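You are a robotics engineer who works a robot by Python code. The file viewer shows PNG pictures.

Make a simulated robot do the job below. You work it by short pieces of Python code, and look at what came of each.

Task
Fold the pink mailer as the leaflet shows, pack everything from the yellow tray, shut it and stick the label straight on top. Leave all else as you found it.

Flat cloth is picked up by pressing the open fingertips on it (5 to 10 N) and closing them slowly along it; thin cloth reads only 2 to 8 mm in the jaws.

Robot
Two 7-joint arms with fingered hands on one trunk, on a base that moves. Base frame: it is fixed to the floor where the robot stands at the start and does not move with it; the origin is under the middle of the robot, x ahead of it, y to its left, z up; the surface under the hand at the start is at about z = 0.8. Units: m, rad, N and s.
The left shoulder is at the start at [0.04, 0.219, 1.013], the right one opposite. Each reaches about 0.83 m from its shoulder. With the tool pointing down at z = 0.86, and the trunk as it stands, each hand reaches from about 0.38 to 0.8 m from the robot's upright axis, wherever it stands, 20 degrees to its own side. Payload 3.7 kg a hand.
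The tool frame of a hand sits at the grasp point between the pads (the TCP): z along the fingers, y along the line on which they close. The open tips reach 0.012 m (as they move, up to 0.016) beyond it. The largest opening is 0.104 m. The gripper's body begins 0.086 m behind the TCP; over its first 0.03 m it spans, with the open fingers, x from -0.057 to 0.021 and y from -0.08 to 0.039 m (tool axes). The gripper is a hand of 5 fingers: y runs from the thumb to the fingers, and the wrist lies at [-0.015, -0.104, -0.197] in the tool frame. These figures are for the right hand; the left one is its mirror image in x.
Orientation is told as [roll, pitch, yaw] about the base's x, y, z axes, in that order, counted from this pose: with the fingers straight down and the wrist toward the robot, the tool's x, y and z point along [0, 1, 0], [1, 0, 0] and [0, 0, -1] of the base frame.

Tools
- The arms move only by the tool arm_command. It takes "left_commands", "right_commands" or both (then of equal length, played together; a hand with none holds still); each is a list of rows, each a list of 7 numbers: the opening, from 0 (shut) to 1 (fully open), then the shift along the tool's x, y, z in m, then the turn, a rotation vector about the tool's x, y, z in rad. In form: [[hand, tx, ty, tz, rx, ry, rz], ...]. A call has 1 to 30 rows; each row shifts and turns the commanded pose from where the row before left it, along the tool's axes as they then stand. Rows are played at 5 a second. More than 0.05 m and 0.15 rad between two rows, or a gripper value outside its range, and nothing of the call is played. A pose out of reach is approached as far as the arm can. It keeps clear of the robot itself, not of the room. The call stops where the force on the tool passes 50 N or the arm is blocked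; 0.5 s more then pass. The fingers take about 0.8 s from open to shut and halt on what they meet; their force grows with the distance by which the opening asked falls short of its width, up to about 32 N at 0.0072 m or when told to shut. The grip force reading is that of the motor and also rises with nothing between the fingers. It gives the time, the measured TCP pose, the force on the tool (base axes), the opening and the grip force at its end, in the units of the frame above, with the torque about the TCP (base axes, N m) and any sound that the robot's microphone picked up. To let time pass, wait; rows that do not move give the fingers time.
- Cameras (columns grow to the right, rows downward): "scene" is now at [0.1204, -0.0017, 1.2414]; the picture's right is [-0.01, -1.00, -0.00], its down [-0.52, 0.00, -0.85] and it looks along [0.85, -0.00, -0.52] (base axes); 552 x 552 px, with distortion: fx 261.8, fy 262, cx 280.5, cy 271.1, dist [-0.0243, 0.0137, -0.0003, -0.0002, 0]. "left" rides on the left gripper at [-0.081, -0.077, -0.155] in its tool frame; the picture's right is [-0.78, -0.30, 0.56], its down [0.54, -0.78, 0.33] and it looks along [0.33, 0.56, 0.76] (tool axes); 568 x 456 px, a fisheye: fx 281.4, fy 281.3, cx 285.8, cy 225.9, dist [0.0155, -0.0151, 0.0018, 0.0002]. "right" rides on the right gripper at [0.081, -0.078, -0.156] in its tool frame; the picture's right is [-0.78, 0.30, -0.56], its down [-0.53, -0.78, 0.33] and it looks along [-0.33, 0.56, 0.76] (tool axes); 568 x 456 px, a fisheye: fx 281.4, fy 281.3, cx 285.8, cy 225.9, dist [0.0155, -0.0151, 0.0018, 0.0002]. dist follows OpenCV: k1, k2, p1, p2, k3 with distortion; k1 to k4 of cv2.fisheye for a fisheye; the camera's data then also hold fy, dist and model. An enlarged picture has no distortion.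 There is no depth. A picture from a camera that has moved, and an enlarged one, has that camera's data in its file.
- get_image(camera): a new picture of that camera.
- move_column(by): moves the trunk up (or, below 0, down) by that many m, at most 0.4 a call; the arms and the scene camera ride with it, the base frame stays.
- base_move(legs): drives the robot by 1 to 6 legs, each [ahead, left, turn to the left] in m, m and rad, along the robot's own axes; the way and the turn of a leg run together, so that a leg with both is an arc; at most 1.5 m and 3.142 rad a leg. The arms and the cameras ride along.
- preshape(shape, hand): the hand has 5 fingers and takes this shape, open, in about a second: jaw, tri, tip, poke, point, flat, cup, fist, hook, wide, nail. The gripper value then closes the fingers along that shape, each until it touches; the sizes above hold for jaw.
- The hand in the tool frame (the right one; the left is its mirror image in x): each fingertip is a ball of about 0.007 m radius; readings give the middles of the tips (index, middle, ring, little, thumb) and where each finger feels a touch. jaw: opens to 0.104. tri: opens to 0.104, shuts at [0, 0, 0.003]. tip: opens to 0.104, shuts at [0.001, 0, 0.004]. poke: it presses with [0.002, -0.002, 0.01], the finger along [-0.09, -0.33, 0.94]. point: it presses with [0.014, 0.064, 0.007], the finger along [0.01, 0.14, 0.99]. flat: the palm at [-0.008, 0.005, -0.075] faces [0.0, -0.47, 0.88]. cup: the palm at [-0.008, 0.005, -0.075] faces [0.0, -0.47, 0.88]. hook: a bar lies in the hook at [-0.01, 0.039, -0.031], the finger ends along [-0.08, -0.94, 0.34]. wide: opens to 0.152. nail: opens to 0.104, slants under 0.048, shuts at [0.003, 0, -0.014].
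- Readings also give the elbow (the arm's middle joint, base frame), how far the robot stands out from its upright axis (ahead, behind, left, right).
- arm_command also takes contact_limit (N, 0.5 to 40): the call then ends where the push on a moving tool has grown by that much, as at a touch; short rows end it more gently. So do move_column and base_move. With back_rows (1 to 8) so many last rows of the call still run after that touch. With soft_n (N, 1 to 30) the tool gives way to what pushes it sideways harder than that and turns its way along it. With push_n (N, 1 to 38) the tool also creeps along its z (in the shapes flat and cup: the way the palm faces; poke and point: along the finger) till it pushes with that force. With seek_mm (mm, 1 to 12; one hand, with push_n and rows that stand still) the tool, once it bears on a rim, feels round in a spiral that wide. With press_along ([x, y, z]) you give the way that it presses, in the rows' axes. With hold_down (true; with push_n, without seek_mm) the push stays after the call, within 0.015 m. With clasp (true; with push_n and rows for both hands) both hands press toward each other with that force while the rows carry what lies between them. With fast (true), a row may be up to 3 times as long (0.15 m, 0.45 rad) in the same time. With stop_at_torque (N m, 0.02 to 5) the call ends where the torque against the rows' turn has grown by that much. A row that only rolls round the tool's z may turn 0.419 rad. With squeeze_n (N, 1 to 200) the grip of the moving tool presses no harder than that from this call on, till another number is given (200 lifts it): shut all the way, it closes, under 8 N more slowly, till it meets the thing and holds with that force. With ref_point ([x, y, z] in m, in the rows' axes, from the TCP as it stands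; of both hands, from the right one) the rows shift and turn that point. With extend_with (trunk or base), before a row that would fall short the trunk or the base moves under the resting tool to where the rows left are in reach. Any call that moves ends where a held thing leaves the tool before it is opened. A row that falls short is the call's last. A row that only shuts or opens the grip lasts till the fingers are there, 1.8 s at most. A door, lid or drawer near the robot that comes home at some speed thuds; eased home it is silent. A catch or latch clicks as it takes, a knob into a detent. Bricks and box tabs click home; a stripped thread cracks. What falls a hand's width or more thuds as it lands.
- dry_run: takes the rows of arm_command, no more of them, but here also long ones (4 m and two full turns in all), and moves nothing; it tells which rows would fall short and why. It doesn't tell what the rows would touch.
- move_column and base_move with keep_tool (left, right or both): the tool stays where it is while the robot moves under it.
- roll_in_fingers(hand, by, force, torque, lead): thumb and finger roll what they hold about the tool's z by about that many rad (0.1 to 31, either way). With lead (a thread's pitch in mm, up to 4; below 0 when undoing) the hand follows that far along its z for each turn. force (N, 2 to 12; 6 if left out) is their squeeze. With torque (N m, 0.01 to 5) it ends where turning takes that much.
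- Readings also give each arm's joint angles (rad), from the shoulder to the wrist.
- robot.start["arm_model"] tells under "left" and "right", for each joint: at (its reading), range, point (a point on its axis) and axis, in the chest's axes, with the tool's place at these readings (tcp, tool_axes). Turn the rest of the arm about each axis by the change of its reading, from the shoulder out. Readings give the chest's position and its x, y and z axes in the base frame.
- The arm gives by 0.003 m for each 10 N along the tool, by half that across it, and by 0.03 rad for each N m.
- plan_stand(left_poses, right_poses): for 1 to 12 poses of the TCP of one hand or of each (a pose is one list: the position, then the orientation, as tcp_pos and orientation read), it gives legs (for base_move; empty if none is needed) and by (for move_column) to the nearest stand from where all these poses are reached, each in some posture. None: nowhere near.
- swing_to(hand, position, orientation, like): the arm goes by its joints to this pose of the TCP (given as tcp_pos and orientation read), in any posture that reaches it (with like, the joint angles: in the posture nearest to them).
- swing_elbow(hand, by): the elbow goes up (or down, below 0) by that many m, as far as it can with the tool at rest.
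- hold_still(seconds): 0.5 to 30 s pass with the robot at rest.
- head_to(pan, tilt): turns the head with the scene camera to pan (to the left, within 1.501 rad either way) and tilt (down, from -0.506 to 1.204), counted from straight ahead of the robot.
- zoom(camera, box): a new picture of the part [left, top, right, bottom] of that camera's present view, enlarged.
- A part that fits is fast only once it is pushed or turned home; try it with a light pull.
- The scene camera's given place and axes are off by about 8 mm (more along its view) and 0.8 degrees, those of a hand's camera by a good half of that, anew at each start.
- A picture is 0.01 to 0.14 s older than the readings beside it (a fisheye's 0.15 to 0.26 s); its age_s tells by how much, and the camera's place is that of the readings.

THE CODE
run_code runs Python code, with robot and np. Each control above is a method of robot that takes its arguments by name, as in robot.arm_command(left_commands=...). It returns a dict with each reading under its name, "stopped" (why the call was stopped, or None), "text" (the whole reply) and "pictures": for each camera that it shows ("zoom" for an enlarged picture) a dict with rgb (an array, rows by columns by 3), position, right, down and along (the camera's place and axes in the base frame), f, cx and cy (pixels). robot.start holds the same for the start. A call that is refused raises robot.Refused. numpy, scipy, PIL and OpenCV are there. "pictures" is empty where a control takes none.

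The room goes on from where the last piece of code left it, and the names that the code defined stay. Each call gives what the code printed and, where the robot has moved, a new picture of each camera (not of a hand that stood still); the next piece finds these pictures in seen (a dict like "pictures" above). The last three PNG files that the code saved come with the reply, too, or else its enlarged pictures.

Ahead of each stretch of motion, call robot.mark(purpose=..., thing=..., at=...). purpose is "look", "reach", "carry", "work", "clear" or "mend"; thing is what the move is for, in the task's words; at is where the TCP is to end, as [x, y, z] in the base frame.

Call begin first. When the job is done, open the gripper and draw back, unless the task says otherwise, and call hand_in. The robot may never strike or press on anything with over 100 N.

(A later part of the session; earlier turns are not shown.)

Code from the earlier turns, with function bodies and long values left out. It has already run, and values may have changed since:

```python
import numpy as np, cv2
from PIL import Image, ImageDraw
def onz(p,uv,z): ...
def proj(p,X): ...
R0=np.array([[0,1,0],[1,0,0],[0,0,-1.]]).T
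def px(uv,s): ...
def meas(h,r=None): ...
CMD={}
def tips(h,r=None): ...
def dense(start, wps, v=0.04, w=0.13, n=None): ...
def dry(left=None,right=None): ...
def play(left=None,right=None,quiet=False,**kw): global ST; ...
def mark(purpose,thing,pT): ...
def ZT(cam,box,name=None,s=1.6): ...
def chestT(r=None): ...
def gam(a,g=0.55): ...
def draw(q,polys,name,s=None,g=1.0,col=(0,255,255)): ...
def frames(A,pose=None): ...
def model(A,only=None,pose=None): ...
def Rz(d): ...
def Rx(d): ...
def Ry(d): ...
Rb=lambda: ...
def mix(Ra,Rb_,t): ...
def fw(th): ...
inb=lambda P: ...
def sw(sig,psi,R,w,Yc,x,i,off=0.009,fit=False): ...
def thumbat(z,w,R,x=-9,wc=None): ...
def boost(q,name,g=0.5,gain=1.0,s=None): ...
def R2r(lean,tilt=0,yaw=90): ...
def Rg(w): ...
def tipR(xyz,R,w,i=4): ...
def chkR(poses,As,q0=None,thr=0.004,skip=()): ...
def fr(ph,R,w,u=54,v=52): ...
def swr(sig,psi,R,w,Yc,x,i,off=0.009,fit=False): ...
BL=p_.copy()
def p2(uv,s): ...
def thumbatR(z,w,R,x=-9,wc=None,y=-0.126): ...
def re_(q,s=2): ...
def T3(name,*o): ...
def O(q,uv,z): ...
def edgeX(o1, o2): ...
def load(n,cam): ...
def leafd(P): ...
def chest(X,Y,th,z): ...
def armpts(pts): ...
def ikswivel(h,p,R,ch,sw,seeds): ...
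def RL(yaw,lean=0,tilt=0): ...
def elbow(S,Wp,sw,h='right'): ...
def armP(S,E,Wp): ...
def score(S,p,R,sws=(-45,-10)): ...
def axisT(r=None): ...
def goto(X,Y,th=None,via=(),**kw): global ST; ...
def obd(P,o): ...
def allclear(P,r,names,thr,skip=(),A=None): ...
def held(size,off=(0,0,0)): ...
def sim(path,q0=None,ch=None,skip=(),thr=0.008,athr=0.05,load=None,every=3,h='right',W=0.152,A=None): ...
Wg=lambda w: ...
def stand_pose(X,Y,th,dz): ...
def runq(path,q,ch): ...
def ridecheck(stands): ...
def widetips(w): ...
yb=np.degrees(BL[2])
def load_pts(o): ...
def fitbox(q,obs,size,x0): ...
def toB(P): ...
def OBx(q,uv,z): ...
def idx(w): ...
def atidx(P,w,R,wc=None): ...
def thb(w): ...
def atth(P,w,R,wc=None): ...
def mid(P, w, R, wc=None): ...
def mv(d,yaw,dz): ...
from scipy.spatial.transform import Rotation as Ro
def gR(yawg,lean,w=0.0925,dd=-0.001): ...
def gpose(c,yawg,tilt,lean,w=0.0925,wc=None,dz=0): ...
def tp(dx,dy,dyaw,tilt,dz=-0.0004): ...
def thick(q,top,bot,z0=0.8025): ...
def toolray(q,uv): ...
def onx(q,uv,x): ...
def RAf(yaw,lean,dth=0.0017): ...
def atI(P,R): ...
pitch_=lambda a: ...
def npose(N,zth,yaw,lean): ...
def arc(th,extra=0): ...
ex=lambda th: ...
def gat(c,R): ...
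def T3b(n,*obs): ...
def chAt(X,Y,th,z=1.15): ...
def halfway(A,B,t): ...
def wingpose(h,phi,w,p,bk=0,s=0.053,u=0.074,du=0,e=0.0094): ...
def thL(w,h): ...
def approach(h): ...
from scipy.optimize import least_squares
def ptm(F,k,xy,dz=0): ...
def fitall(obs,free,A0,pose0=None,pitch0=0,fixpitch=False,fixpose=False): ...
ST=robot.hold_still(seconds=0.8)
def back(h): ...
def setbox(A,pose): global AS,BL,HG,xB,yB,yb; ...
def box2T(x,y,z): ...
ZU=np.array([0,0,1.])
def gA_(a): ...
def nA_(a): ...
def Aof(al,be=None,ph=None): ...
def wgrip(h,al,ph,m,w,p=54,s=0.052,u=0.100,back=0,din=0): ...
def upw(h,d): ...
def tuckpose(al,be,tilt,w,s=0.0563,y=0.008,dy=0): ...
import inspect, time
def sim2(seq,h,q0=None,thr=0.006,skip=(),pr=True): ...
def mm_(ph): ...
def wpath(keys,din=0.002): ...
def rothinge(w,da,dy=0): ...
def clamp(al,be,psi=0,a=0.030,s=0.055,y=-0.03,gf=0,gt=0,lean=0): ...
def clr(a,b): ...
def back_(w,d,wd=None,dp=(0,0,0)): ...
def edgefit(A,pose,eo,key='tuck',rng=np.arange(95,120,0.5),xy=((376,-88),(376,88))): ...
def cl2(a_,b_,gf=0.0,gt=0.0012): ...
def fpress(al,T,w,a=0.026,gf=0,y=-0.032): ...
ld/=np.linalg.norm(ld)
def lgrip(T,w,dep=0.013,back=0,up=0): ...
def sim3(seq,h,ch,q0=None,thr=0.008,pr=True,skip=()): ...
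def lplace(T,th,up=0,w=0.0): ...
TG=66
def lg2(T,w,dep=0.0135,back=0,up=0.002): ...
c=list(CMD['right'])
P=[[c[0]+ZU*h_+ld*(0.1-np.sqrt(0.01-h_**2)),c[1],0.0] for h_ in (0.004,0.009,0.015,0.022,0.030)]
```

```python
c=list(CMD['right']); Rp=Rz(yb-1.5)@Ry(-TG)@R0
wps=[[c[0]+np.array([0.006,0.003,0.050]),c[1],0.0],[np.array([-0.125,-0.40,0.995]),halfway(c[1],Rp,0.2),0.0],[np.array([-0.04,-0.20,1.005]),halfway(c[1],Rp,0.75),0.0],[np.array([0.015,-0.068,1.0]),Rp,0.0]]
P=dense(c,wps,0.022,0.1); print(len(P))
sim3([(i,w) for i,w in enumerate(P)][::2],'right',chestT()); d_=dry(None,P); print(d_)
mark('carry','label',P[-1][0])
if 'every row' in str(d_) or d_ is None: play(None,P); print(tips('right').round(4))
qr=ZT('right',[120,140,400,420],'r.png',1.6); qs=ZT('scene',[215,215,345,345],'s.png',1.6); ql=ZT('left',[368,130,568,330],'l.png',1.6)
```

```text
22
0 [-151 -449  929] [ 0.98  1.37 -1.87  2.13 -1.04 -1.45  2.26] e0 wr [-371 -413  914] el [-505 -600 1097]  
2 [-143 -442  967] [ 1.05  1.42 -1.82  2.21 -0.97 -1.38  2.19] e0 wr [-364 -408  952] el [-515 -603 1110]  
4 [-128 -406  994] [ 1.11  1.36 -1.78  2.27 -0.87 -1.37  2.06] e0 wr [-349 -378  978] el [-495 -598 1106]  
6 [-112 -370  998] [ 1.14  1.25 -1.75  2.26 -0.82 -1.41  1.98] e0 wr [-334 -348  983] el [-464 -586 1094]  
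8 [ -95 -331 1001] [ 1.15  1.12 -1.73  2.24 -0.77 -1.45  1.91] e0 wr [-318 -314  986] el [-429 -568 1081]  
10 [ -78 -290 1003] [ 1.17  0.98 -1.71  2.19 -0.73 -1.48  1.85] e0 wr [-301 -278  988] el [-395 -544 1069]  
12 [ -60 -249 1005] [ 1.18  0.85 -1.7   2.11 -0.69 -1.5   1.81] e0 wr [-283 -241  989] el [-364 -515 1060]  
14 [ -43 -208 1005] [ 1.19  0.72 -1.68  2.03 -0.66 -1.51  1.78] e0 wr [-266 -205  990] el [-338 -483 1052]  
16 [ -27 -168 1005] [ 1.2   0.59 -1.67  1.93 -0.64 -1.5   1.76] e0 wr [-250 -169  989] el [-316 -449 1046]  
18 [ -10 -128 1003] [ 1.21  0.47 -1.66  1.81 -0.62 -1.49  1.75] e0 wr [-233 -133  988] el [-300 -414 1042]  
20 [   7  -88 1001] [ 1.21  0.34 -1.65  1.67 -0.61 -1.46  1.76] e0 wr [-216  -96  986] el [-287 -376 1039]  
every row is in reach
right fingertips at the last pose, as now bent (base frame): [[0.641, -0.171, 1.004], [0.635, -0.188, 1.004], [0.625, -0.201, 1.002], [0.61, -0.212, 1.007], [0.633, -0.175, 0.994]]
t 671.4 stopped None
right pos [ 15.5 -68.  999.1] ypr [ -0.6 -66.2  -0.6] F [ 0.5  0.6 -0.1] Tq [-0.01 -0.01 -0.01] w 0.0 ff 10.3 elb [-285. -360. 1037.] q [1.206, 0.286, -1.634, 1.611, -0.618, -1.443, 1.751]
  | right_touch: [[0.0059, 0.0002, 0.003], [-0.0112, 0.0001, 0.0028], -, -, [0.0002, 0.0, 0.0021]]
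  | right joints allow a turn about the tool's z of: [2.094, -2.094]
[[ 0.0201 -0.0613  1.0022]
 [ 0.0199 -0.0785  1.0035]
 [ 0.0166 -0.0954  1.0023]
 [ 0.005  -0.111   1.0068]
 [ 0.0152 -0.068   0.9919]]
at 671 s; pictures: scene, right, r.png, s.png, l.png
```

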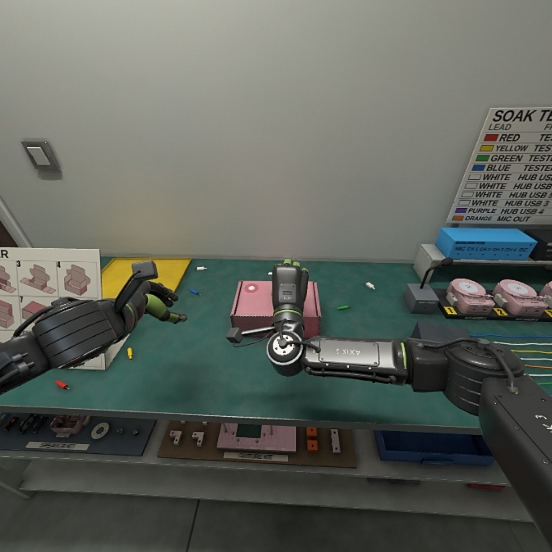

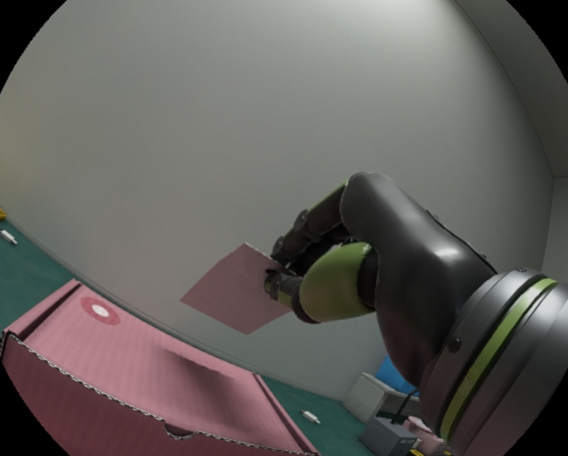

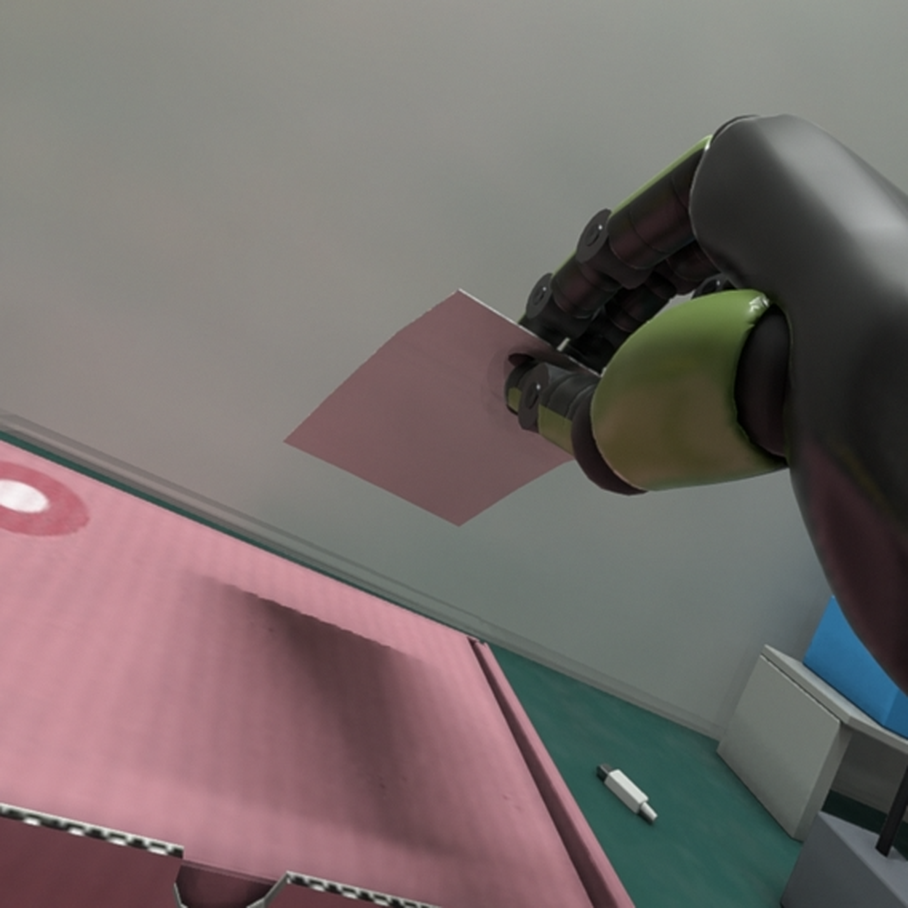

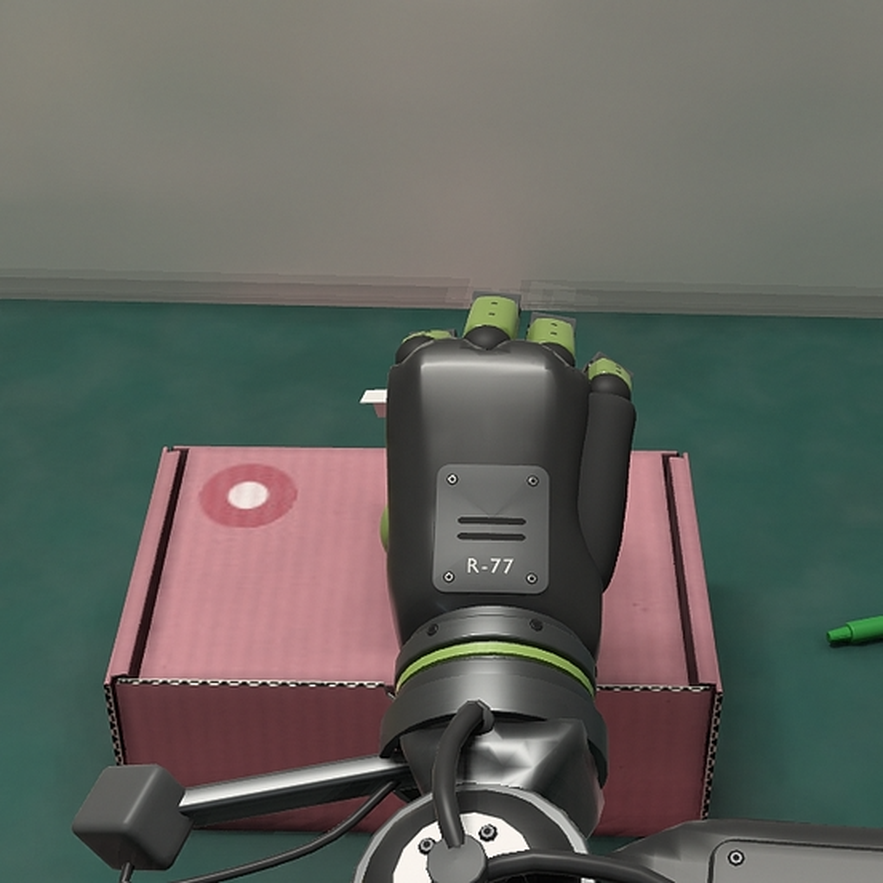

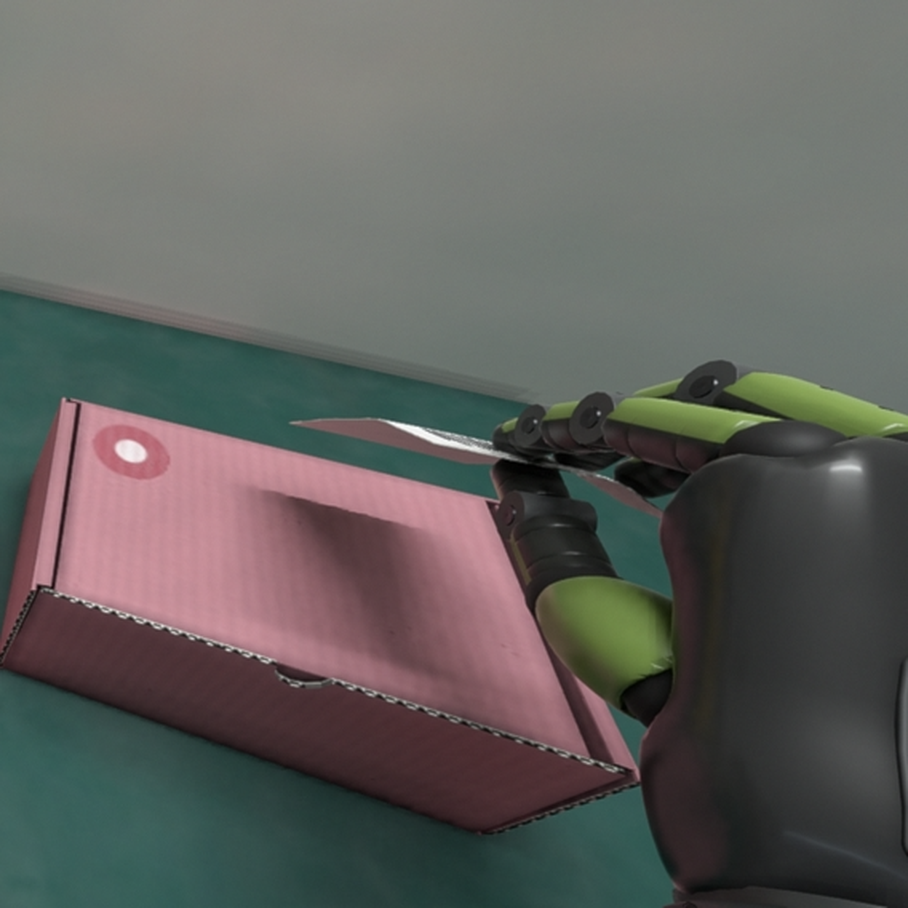

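```python
qr1=ZT('right',[170,230,300,360],'r.png',1.6); ql1=ZT('left',[420,190,530,300],'l.png',1.6); qs1=ZT('scene',[255,262,285,292],'s.png',1.6)
qrw=ZT('right',[0,160,330,456],'rw.png',1.6)
Image.fromarray(gam(qr1['rgb'],0.7)).resize((908,908),Image.LANCZOS).save('r.png'); 
Image.fromarray(ql1['rgb']).resize((908,908),Image.LANCZOS).save('l.png'); 
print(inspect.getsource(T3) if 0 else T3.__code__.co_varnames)
```

```text
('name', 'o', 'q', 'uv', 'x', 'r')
at 671 s; pictures: rw.png, r.png, l.png
```

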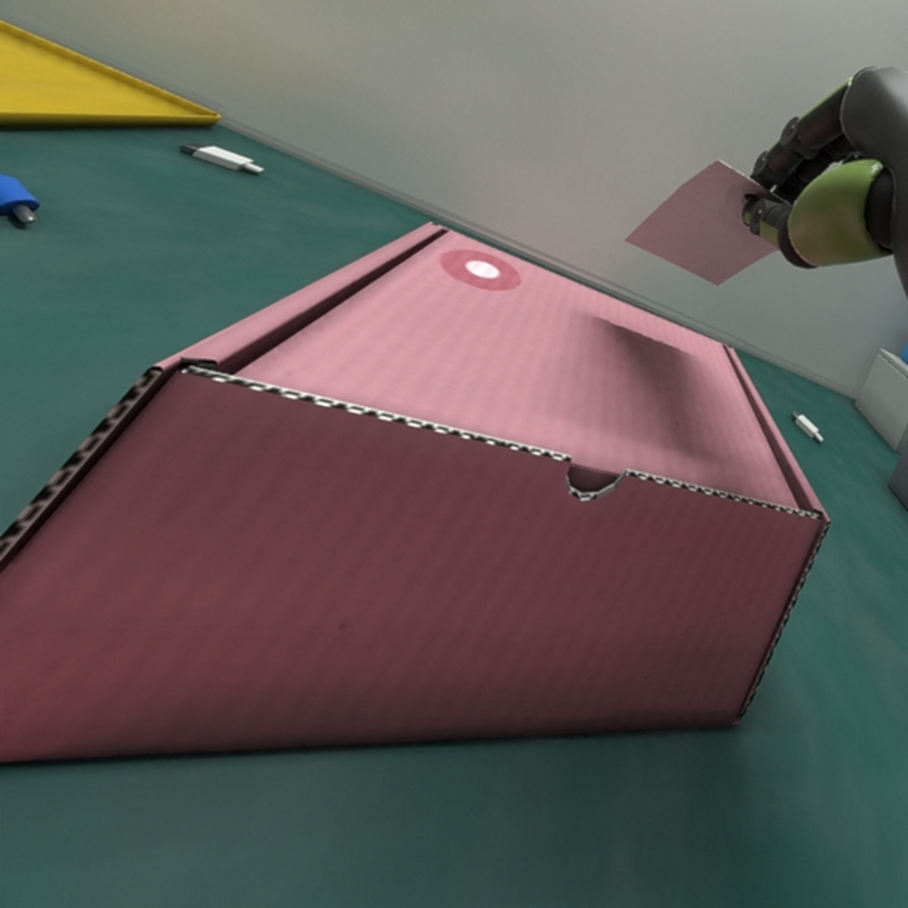

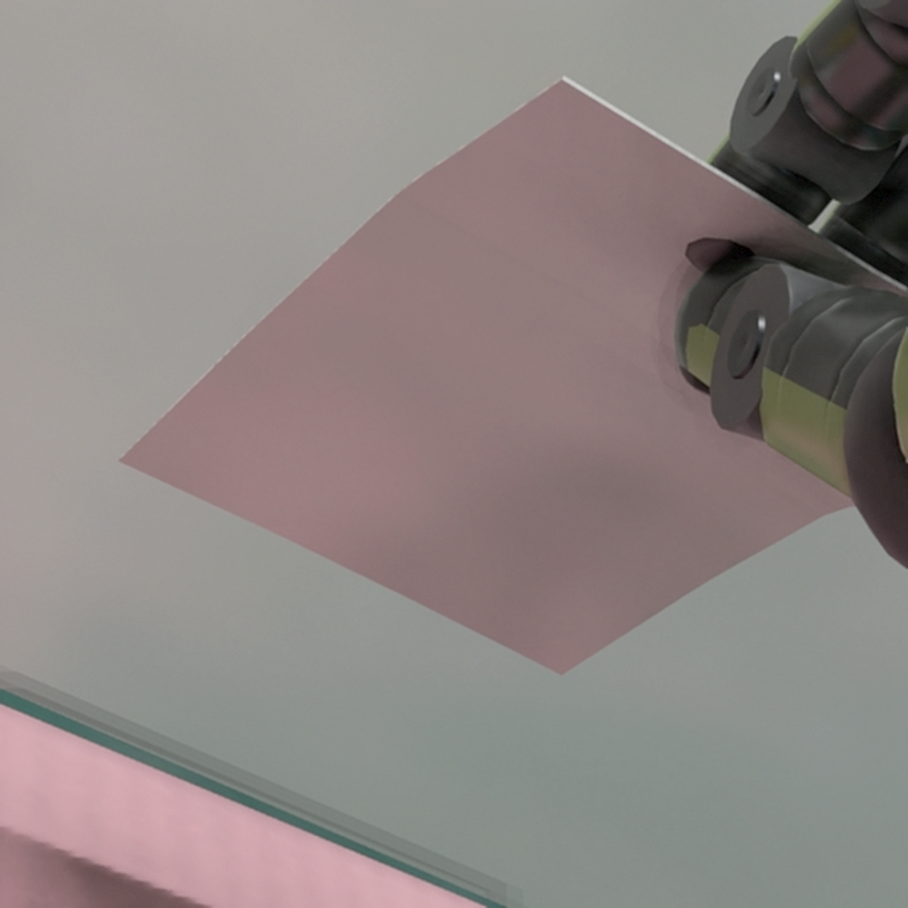

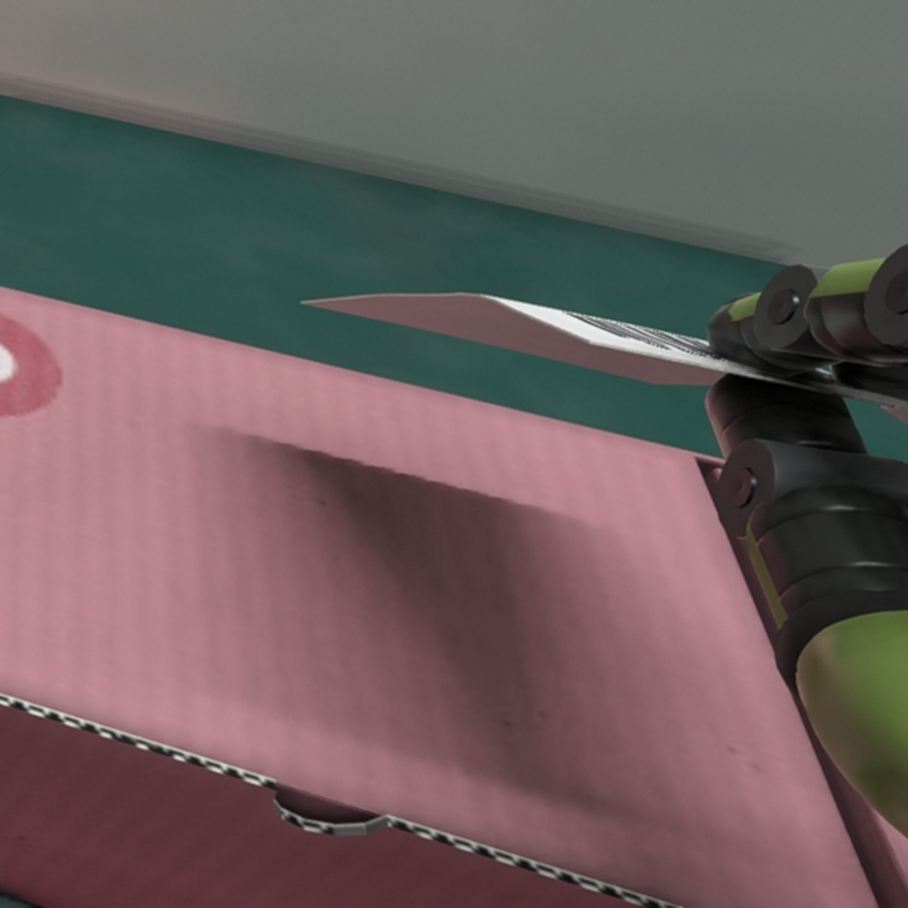

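```python
def ray(q,uv):
    d=onz(q,px(uv,q['s']),0.5)-q['position']; d/=np.linalg.norm(d)
    if d@q['along']<0: d=-d
    return d
def BA(boxobs,ptobs,init,fixbox=False,pr=True,extra=None):
    cams=['scene','left','right']; names=list(init)
    def un(v):
        pose=np.array([v[0]/1000,v[1]/1000,np.radians(v[2])]); C={c:(Ro.from_rotvec(np.radians(v[3+6*i:6+6*i])).as_matrix(),v[6+6*i:9+6*i]/1000) for i,c in enumerate(cams)}
        return pose,C,{n:v[21+3*i:24+3*i]/1000 for i,n in enumerate(names)}
    v0=np.r_[BL[0]*1000,BL[1]*1000,yb,np.zeros(18),np.concatenate([np.array(init[n])*1000 for n in names]) if names else []]
    R_=[(c,q['position'],ray(q,uv)) for c,q,uv,*_ in boxobs+ptobs]
    def fun(v):
        pose,C,Pn=un(v); F=frames(AC2,pose); r=[]
        for (c,p,d),o in zip(R_,boxobs+ptobs):
            P=ptm(F,o[3],o[4]) if len(o)==5 else Pn[o[3]]
            d2=C[c][0]@d; w=P-(p+C[c][1]); r+=list((w-d2*(w@d2))*1000/0.7)
        for i in range(3): r+=list(v[3+6*i:6+6*i]/0.3)+list(v[6+6*i:9+6*i]/2.0)
        if extra: r+=extra(Pn)
        return np.r_[r,(v-v0)*1e-3]
    s_=least_squares(fun,v0); pose,C,Pn=un(s_.x)
    if pr:
        print('pose',s_.x[:3].round(1),'res',(np.linalg.norm(s_.fun[:3*len(R_)].reshape(-1,3),axis=1)*0.7).round(1))
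        for n,P in Pn.items(): print(n,(P*1000).round(1),'box',((Rz(-s_.x[2])@(P-np.r_[pose[:2],0]))*1000).round(1))
    return pose,C,Pn
AC2=Aof(91,89,88)
FL,FR,NL_,NR_=('front',(-156.7,115.3)),('front',(-156.7,-115.3)),('front',(-156.7,11.5)),('front',(-156.7,-11.5))
BLc,BRc=('lid',(158,108)),('lid',(158,-108))
bo=[('scene',qs,(114,680),*FL),('scene',qs,(714,688),*FR),('scene',qs,(187,449),*BLc),('scene',qs,(663,454),*BRc),
('left',ql,(42,589),*FL),('left',ql,(628,771),*FR),('left',ql1,(276,782),*NL_),('left',ql1,(387,819),*NR_),('left',ql,(80,404),*BLc),('left',ql1,(696,459),*BRc),
('right',qrw,(185,367),*FL),('right',qrw,(823,516),*FR),('right',qrw,(570,456),*NL_),('right',qrw,(626,472),*NR_),('right',qrw,(449,231),*BLc),('right',qrw,(723,347),*BRc)]
po=[('right',qr1,(119,460),'fl'),('left',ql1,(301,302),'fl'),('right',qr1,(562,675),'fr'),('left',ql1,(655,383),'fr'),('right',qr1,(564,78),'nl'),('left',ql1,(590,343),'nl'),('scene',qs,(360,403),'nl')]
init={'fl':(0.1,-0.03,0.94),'fr':(0.1,-0.1,0.94),'nl':(0.0,-0.03,1.0)}
pose,C,Pn=BA(bo,po,init); print(np.linalg.norm(Pn['fl']-Pn['fr']),np.linalg.norm(Pn['fl']-Pn['nl']))
pose,C,Pn=BA(bo,po,init,extra=lambda Pn:[(np.linalg.norm(Pn['fl']-Pn['fr'])-0.0762)*1000/0.2,(Pn['fl']-Pn['fr'])@(Pn['fl']-Pn['nl'])/0.0762*1000/0.5])
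e=Pn['fl']-Pn['fr']; l=Pn['fl']-Pn['nl']; print('edge yaw',np.degrees(np.arctan2(-e[0],e[1]))-np.degrees(pose[2]),'roll',np.degrees(np.arcsin(e[2]/np.linalg.norm(e))),'side yaw',np.degrees(np.arctan2(l[1],l[0]))-np.degrees(pose[2]),'pitch',np.degrees(np.arcsin(l[2]/np.linalg.norm(l))),np.linalg.norm(l))
```

```text
Traceback (most recent call last):
  File "code373", line 2, in ray
    d=onz(q,px(uv,q['s']),0.5)-q['position']; d/=np.linalg.norm(d)
      ~~~^^^^^^^^^^^^^^^^^^^^^
  File "code373", line 2, in ray
    d=onz(q,px(uv,q['s']),0.5)-q['position']; d/=np.linalg.norm(d)
      ~~~^^^^^^^^^^^^^^^^^^^^^
  File "code373", line 2, in ray
    d=onz(q,px(uv,q['s']),0.5)-q['position']; d/=np.linalg.norm(d)
      ~~~^^^^^^^^^^^^^^^^^^^^^
RecursionError: maximum recursion depth exceeded
at 671 s; pictures: none, as the robot has not moved
```

```python
import dis, types
dis.dis(onz)
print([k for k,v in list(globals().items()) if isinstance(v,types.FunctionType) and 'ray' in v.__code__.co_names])
dis.dis(px); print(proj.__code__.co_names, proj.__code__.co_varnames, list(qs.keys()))
```

```text
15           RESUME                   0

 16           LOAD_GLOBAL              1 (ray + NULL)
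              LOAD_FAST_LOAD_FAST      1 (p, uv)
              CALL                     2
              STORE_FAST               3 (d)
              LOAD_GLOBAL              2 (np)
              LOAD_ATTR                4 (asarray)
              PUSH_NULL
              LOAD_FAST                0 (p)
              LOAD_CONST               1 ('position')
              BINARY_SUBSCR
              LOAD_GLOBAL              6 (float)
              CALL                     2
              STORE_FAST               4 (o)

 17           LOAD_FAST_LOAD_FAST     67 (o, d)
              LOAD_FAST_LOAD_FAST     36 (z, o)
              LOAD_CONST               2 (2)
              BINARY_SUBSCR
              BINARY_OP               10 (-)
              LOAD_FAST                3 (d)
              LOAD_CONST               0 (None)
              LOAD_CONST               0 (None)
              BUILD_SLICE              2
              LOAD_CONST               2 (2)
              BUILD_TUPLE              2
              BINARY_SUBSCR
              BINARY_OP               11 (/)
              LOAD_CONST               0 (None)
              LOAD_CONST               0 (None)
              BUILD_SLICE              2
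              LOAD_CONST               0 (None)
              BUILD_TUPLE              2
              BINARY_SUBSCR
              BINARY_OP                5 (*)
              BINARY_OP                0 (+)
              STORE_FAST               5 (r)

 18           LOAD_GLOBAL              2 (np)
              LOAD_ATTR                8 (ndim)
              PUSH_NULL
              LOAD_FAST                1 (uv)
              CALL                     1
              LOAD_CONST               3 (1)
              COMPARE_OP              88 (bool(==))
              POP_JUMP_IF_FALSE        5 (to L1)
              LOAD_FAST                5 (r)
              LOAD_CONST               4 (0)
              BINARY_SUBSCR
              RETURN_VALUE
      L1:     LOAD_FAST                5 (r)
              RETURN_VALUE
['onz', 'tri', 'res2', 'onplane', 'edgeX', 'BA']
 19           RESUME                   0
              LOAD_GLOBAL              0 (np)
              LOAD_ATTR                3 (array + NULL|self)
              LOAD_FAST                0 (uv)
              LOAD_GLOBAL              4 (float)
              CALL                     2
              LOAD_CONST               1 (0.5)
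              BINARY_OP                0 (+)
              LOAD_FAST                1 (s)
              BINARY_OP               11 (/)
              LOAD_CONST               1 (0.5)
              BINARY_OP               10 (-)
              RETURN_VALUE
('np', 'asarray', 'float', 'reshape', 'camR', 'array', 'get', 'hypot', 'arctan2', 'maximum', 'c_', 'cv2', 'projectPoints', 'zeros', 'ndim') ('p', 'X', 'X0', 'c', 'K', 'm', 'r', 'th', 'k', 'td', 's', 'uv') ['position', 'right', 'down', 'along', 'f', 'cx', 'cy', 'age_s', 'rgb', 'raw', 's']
at 671 s; pictures: none, as the robot has not moved
```

```python
def ray(p,uv):
    U=np.asarray(uv,float).reshape(-1,2); o=np.asarray(p['position'],float); M=np.c_[p['right'],p['down'],p['along']]
    xy=(U-[p['cx'],p['cy']])/p['f']
    for _ in range(30):
        e=U-np.asarray(proj(p,o+np.c_[xy,np.ones(len(xy))]@M.T)).reshape(-1,2)
        if np.abs(e).max()<1e-4: break
        xy=xy+e/p['f']
    d=np.c_[xy,np.ones(len(xy))]@M.T; return d/np.linalg.norm(d,axis=1)[:,None]
Pt=np.array([0.05,-0.02,0.886]); print([ (onz(q,proj(q,Pt),0.886)-Pt).round(5) for q in (qs,ql,qrw)])
def rayd(q,uv): return ray(q,px(uv,q['s']))[0]
src=inspect.getsource(BA).replace('ray(q,uv)','rayd(q,uv)'); exec(src)
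pose,C,Pn=BA(bo,po,init); print(np.linalg.norm(Pn['fl']-Pn['fr']),np.linalg.norm(Pn['fl']-Pn['nl']))
pose,C,Pn=BA(bo,po,init,extra=lambda Pn:[(np.linalg.norm(Pn['fl']-Pn['fr'])-0.0762)*1000/0.2,(Pn['fl']-Pn['fr'])@(Pn['fl']-Pn['nl'])/0.0762*1000/0.5])
def rep(pose,Pn):
    e=Pn['fl']-Pn['fr']; l=Pn['fl']-Pn['nl']; print('edge yaw',np.degrees(np.arctan2(-e[0],e[1]))-np.degrees(pose[2]),'roll',np.degrees(np.arcsin(e[2]/np.linalg.norm(e))),'side yaw',np.degrees(np.arctan2(l[1],l[0]))-np.degrees(pose[2]),'pitch',np.degrees(np.arcsin(l[2]/np.linalg.norm(l))),np.linalg.norm(l))
rep(pose,Pn); print({c:(np.degrees(Ro.from_matrix(C[c][0]).as_rotvec()).round(2),(C[c][1]*1000).round(1)) for c in C})
```

```text
[array([-0.,  0.,  0.]), array([-0.,  0.,  0.]), array([-0., -0.,  0.])]
pose [ 54.9 -49.   -0.2] res [0.6 0.9 0.3 0.1 0.7 0.3 0.4 0.6 0.6 0.4 0.2 1.  0.6 0.6 0.3 1.1 0.2 0.2
 0.1 0.1 0.2 0.4 0.3]
fl [ 92.2 -31.4 933.7] box [ 37.3  17.7 933.7]
fr [  91.8 -106.8  933.7] box [ 37.  -57.7 933.7]
nl [   3.   -31.2 1004. ] box [ -51.9   17.6 1004. ]
0.07539599571067997 0.11357579472577888
pose [ 54.9 -49.   -0.2] res [0.6 1.  0.3 0.1 0.7 0.3 0.4 0.6 0.6 0.4 0.1 1.  0.6 0.6 0.3 1.2 0.1 0.4
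 0.3 0.1 0.2 0.4 0.3]
fl [ 92.5 -31.2 933.6] box [ 37.5  17.9 933.6]
fr [  92.5 -107.4  933.4] box [ 37.7 -58.3 933.4]
nl [   3.1  -31.3 1004. ] box [ -51.8   17.5 1004. ]
edge yaw 0.1563470207459343 roll 0.10991052178654778 side yaw 0.2148304022017215 pitch -38.22632547714792 0.11373551130503884
{'scene': (array([ 0.02, -0.  , -0.07]), array([ 1.4,  0.3, -1.3])), 'left': (array([ 0.02, -0.01, -0.1 ]), array([-0.9,  2. , -0.7])), 'right': (array([ 0.02, -0.2 ,  0.18]), array([-0.6, -2.3, -2. ]))}
at 671 s; pictures: none, as the robot has not moved
```

```python
setbox(AC2,pose); AC=AC2
for f in [('lid',(170,0)),('lid',(290,0))]: print(ptm(frames(AC2),*f))
c=list(CMD['right']); pm=meas('right')[0]; print(c[0],pm)
PIN=np.array([0,0,0.0027]); pin0=c[0]+c[1]@PIN; FE0=(Pn['fl']+Pn['fr'])/2; print('pin',pin0,'far',FE0,np.linalg.norm(pin0-FE0))
FE=box2T(0.0575,-0.0195,0.8853); LP=np.linalg.norm(pin0-FE0); dY=FE[1]-FE0[1]
def lay(h_,T,w=0.0,dx=0.0):
    R=Rz(yb-1.5+0.2)@Ry(-T)@R0; P=np.array([FE[0]-np.sqrt(LP**2-h_**2)+dx,pin0[1]+dY,FE[2]+h_]); return [P-R@PIN,R,Wg(w)]
print(np.degrees(Ro.from_matrix(c[1].T@lay(0.06,66)[1]).as_rotvec()).round(2))
oR=sim3([((h_,T),lay(h_,T)) for h_,T in [(0.063,66),(0.04,63),(0.028,60),(0.02,56),(0.016,52)]],'right',chestT(),thr=0.02)
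def RLf(yaw,T,lean=0): return Rz(yaw)@Rx(lean)@Ry(-T)@R0
def lpress(yaw,T,lean,x=0.043,y=-0.015,up=0,w=0.004):
    R=RLf(yaw,T,lean); return [box2T(x,y,0.8868+0.0065+up)-R@thL(w,'left'),R,Wg(w)]
for a in [(-50,35,0),(-60,35,0),(-60,35,-15),(-65,25,-15),(-70,30,-25),(-55,20,0),(-60,45,-10)]:
    o=sim3([(a,lpress(*a))],'left',chestT(),q0=[1.2,0.5,-1.3,1.0,0,-0.8,0.8],thr=0.012); print('   ',clr(o[0],oR[2]))
```

```text
[ 0.11879804 -0.04919497  0.88353021]
[-0.00118317 -0.04884445  0.88143592]
[ 0.015 -0.068  1.   ] [ 0.01554791 -0.06796159  0.9991    ]
pin [ 0.01746598 -0.06805425  0.99890181] far [ 0.09247847 -0.06932559  0.93352121] 0.09951439043675886
[-0.   -0.19  0.08]
(0.063, 66) [ 33 -67 949] [ 1.14  0.23 -1.68  1.42 -0.69 -1.38  1.88] e0 wr [-190  -77  934] el [-289 -341 1015]  
(0.04, 63) [ 19 -67 927] [ 1.11  0.24 -1.68  1.46 -0.66 -1.4   1.87] e0 wr [-205  -77  923] el [-293 -344 1006] {'front': 'thumb2 16', 'lid': 'thumb2 19', 'tuck': 'thumb2 19'} 
(0.028, 60) [ 15 -67 915] [ 1.1   0.25 -1.68  1.47 -0.62 -1.39  1.85] e0 wr [-209  -77  923] el [-295 -345 1004] {'front': 'thumb2 7', 'lid': 'thumb3 10', 'tuck': 'thumb3 10'} 
(0.02, 56) [ 13 -67 907] [ 1.1   0.26 -1.66  1.5  -0.55 -1.37  1.81] e0 wr [-210  -77  930] el [-295 -348 1005] {'front': 'thumb3 2', 'lid': 'thumb3 5', 'tuck': 'thumb3 5'} 
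(0.016, 52) [ 12 -67 903] [ 1.11  0.26 -1.64  1.52 -0.46 -1.36  1.77] e0 wr [-208  -77  942] el [-293 -350 1008] {'front': 'thumb3 0', 'lid': 'thumb3 3', 'tuck': 'thumb3 3'} 
(-50, 35, 0) [102 -70 901] [ 1.02  0.03 -0.43  0.69  1.37 -0.75 -1.07] e0 wr [ -14   92 1003] el [-301  152  996] {'lid': 'thumb3 1'} 
    (28, np.str_('cam'), np.str_('palm'))
(-60, 35, 0) [101 -70 901] [ 1.34 -0.02 -1.61  0.13 -0.21  0.87  1.52] e2 wr [  12  109 1003] el [-273  127 1072] {'lid': 'thumb3 1'} 
    (48, np.str_('thumb1'), np.str_('index3'))
(-60, 35, -15) [103 -69 901] [ 1.33 -0.   -1.6   0.13 -0.2   0.91  1.74] e19 wr [  12  118 1000] el [-273  132 1070] {'back': 'ring3 8', 'lid': 'thumb3 1'} 
    (53, np.str_('thumb2'), np.str_('index3'))
(-65, 25, -15) [103 -71 900] [ 1.32 -0.07 -0.17  0.13  1.26 -1.05 -1.23] e38 wr [  18  106 1030] el [-270  126 1086] {'back': 'ring3 5', 'lid': 'thumb3 1'} 
    (56, np.str_('thumb2'), np.str_('index3'))
(-70, 30, -25) [104 -70 900] [ 1.29 -0.05 -0.12  0.13  1.33 -1.11 -1.19] e57 wr [  15  122 1014] el [-271  134 1078] {'back': 'ring3 1', 'lid': 'ring3 1'} 
    (60, np.str_('thumb2'), np.str_('index3'))
(-55, 20, 0) [103 -72 899] [ 1.35 -0.12 -0.31  0.13  1.17 -0.89 -1.19] e2 wr [  18   73 1049] el [-270  108 1096] {'back': 'ring3 11', 'lid': 'thumb3 1'} 
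    (36, np.str_('cam'), np.str_('palm'))
(-60, 45, -10) [102 -68 902] [ 1.27  0.01 -1.47  0.13 -0.1   0.92  1.48] e11 wr [  3 126 968] el [-277  136 1054] {'lid': 'thumb3 1'} 
    (52, np.str_('thumb2'), np.str_('index3'))
at 671 s; pictures: none, as the robot has not moved
```

```python
LA=(-50,40,0)
lp=lambda up,x=0.042,y=-0.003,w=0.004: lpress(*LA,x=x,y=y,up=up,w=w)
l0=CMD['left']; hov=lp(0.028,y=0.012)
wl=[[np.array([-0.06,0.125,0.995]),halfway(l0[1],hov[1],0.35),Wg(0.025)],[np.array([0.045,0.035,0.96]),halfway(l0[1],hov[1],0.8),Wg(0.01)],hov]
PL=dense(l0,wl,0.022,0.11); n=len(PL); print(n)
top=lay(0.0655,66); 
PRr=dense(c,[[top[0]+np.array([-0.003,0,0.02]),top[1],0.0],top],0.010,0.1); 
hs=np.linspace(0.0655,0.030,max(6,n-len(PRr))+1)[1:]; PRr+= [lay(h_,np.interp(h_,[0.03,0.0655],[60,66])) for h_ in hs]; print(len(PRr))
PL=dense(l0,wl,0.022,0.11,n=len(PRr)) if len(PRr)!=n else PL
oL=sim3([(i,w) for i,w in enumerate(PL)],'left',chestT(),thr=0.015); oR=sim3([(i,w) for i,w in enumerate(PRr)],'right',chestT(),pr=False)
print([clr(a,b)[0] for a,b in zip(oL,oR)]); print(dry(PL+[lp(0.01),lp(-0.003)],PRr+[PRr[-1]]*2))
```

```text
16
16
0 [-109  147 1008] [ 0.94  1.09 -0.91  2.29  0.5  -1.26  1.84] e0 wr [-293  184 1129] el [-450  424 1061]  
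1 [ -97  143 1005] [ 0.93  1.1  -0.93  2.24  0.47 -1.14  1.76] e0 wr [-283  191 1120] el [-451  424 1061]  
2 [ -84  137 1001] [ 0.93  1.09 -0.95  2.19  0.45 -1.02  1.67] e0 wr [-270  196 1110] el [-450  423 1059]  
3 [-70 130 998] [ 0.94  1.08 -0.98  2.12  0.44 -0.9   1.58] e0 wr [-256  201 1101] el [-446  421 1057]  
4 [-56 123 994] [ 0.95  1.05 -1.01  2.05  0.45 -0.78  1.48] e0 wr [-240  205 1092] el [-440  417 1055]  
5 [-41 113 990] [ 0.98  1.02 -1.05  1.98  0.46 -0.68  1.38] e0 wr [-222  206 1083] el [-430  411 1053]  
6 [-25 101 985] [ 1.02  0.98 -1.1   1.89  0.49 -0.57  1.27] e0 wr [-201  205 1075] el [-417  403 1053]  
7 [ -8  87 979] [ 1.08  0.93 -1.17  1.79  0.54 -0.46  1.16] e0 wr [-180  201 1067] el [-402  393 1056]  
8 [  9  72 974] [ 1.16  0.88 -1.27  1.69  0.6  -0.35  1.05] e0 wr [-157  196 1059] el [-384  382 1063]  
9 [ 25  56 968] [ 1.26  0.82 -1.42  1.58  0.67 -0.22  0.97] e0 wr [-134  190 1051] el [-365  370 1078]  
10 [ 40  41 962] [ 1.39  0.75 -1.62  1.46  0.72 -0.07  0.94] e0 wr [-111  183 1044] el [-344  354 1100]  
11 [ 54  25 956] [ 1.47  0.67 -1.76  1.35  0.72  0.05  0.97] e0 wr [ -91  175 1038] el [-326  334 1115]  
12 [ 66   9 950] [ 1.5   0.59 -1.85  1.23  0.7   0.14  1.01] e0 wr [ -73  164 1032] el [-310  312 1122]  
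13 [ 79  -7 944] [ 1.52  0.5  -1.92  1.11  0.67  0.24  1.05] e0 wr [ -55  152 1026] el [-296  287 1125]  
14 [ 90 -24 937] [ 1.52  0.4  -1.98  0.97  0.64  0.33  1.09] e0 wr [ -37  139 1020] el [-285  259 1124]  
15 [101 -42 930] [ 1.51  0.3  -2.04  0.81  0.61  0.43  1.14] e0 wr [ -20  126 1014] el [-275  228 1118]  
[86, 87, 88, 90, 93, 96, 101, 108, 104, 90, 78, 68, 62, 59, 58, 56]
every row is in reach
left fingertips at the last pose, as now bent (base frame): [[0.721, -0.216, 0.914], [0.737, -0.21, 0.914], [0.751, -0.202, 0.917], [0.763, -0.191, 0.928], [0.711, -0.174, 0.879]]
right fingertips at the last pose, as now bent (base frame): [[0.641, -0.171, 0.919], [0.635, -0.187, 0.92], [0.626, -0.2, 0.919], [0.611, -0.212, 0.925], [0.633, -0.174, 0.91]]
at 671 s; pictures: scene
```

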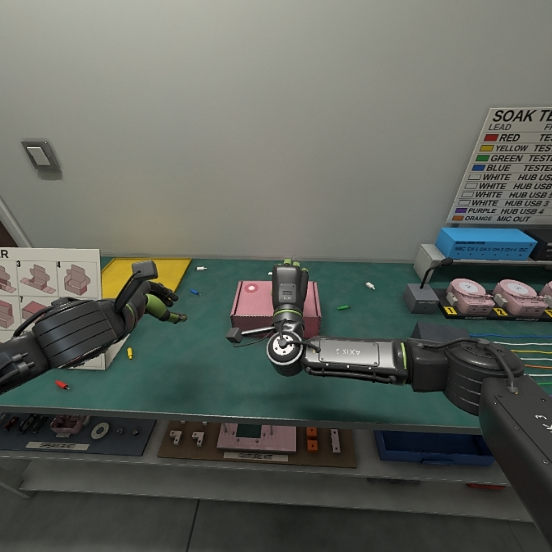

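```python
top=lay(0.0654,66); top[0]=top[0]+ZU*0.005
P=dense(c,[[top[0]+np.array([-0.003,0,0.018]),top[1],0.0],top],0.010,0.1)
mark('carry','label',top[0])
play(None,P); robot.hold_still(seconds=0.5) if False else None
qr1=ZT('right',[150,215,310,375],'r.png',1.6); ql1=ZT('left',[400,200,540,340],'l.png',1.6)
```

```text
t 672.8 stopped None
right pos [ 34.7 -65.4 957.5] ypr [ -0.6 -66.2  -0.6] F [ 0.4 -0.7 -0.3] Tq [-0.   -0.02 -0.01] w 0.0 ff 9.9 elb [-288. -346. 1017.] q [1.161, 0.241, -1.672, 1.447, -0.674, -1.381, 1.864]
  | right_touch: [[0.006, -0.0004, 0.0025], [-0.0112, 0.0003, 0.0035], -, -, [-0.0002, -0.0002, 0.0032]]
  | right joints allow a turn about the tool's z of: [1.92, -2.094]
at 673 s; pictures: scene, right, r.png, l.png
```

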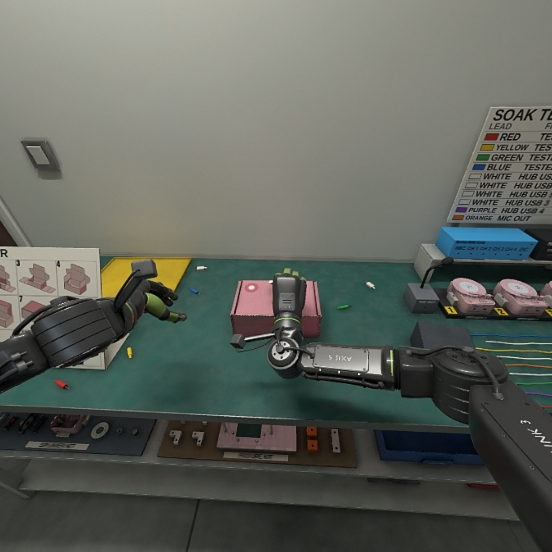

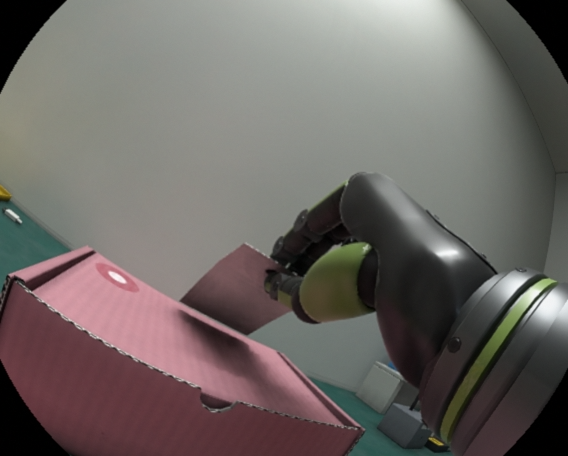

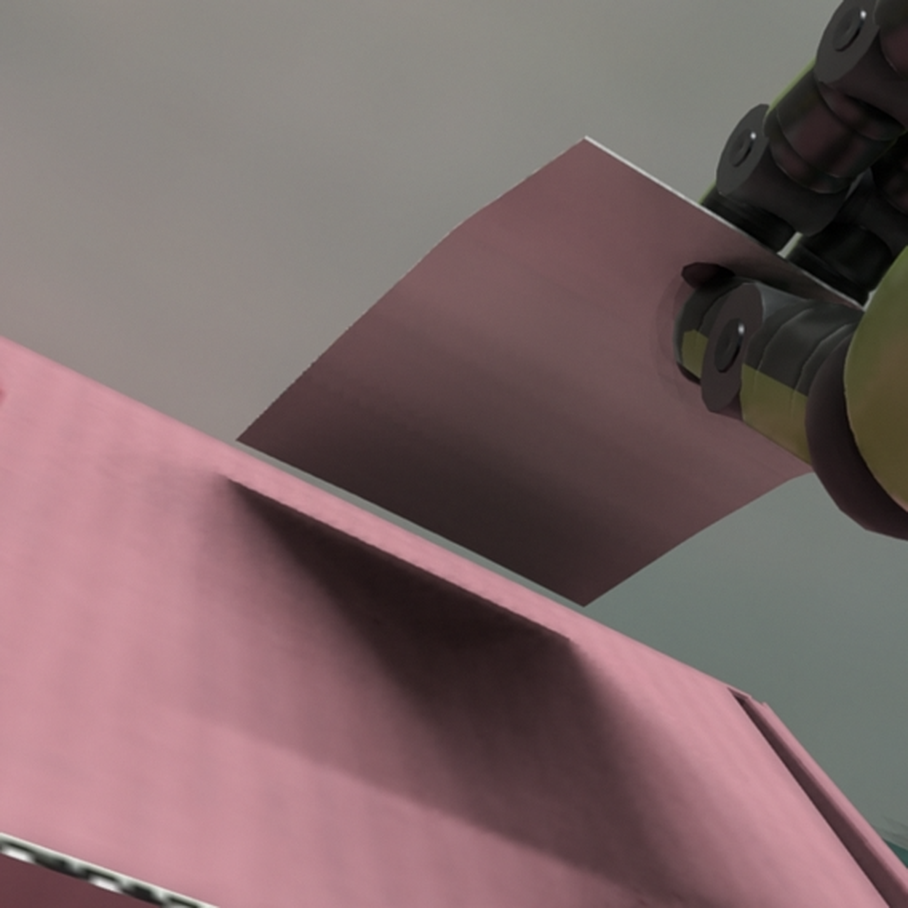

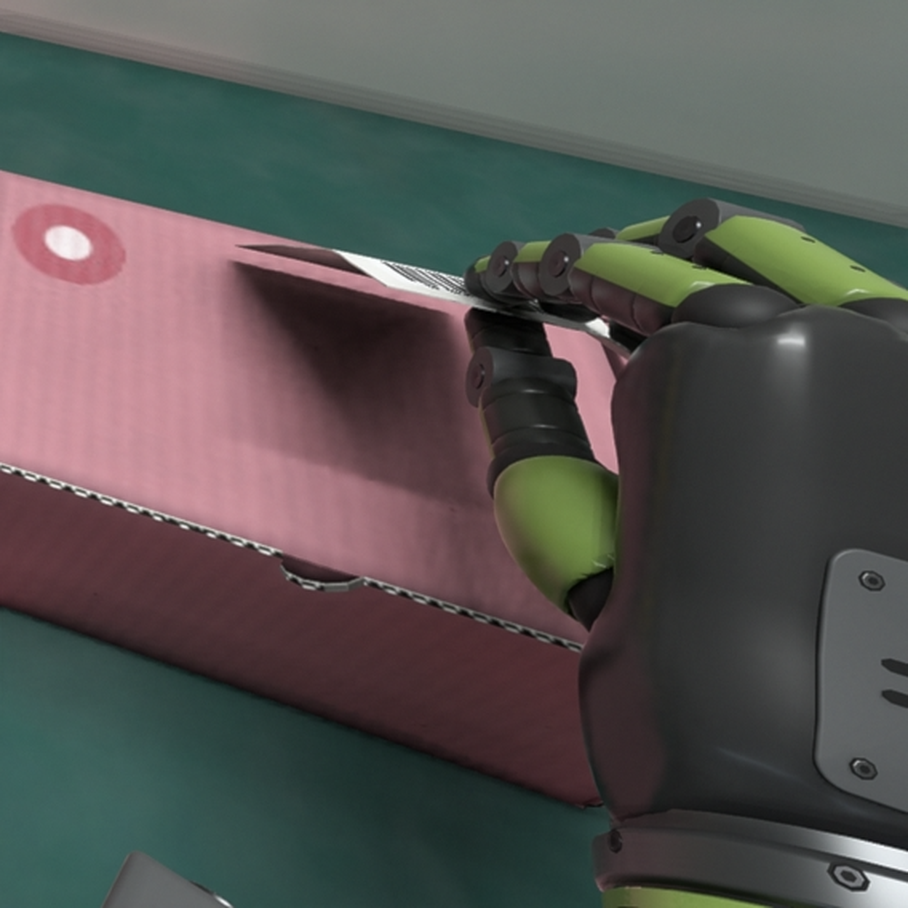

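```python
qrw=ZT('right',[0,160,330,456],'rw.png',1.6); qs=ZT('scene',[215,215,345,345],'s.png',1.6); ql=ZT('left',[368,130,568,330],'l.png',1.6)
def corr(c,q): 
    q=dict(q); M,t=C[c]; q['position']=q['position']+t
    for k in ('right','down','along'): q[k]=M@q[k]
    return q
def tri2(obs):
    A_=np.zeros((3,3)); b=np.zeros(3)
    for c,q,uv in obs:
        q=corr(c,q); d=rayd(q,uv); M=np.eye(3)-np.outer(d,d); A_+=M; b+=M@q['position']
    P=np.linalg.solve(A_,b); return P
def tobox(P): return (Rz(-yb)@(P-np.r_[BL[:2],0])*1000).round(1)
fl=tri2([('right',qr1,(236,440)),('left',ql1,(235,247))]); nl=tri2([('right',qr1,(585,138)),('left',ql1,(389,286))])
print(tobox(fl),tobox(nl),np.linalg.norm(fl-nl))
print('notch',tobox(tri2([('right',qrw,(1,1))]*0+[('left',ql1,(281,553)),('right',corr('right',qrw) and qrw,tuple((proj(corr('right',qrw),ptm(frames(AC2),*NL_))+0.5)*1.6-0.5))])))
draw(corr('right',qrw),model(AC2),'rw.png')
```

```text
[ 60.4  18.4 887.6] [-27.2  17.2 959.1] 0.11308689165576348
notch [-71.4  11.9 883.4]
at 673 s; pictures: s.png, l.png, rw.png
```

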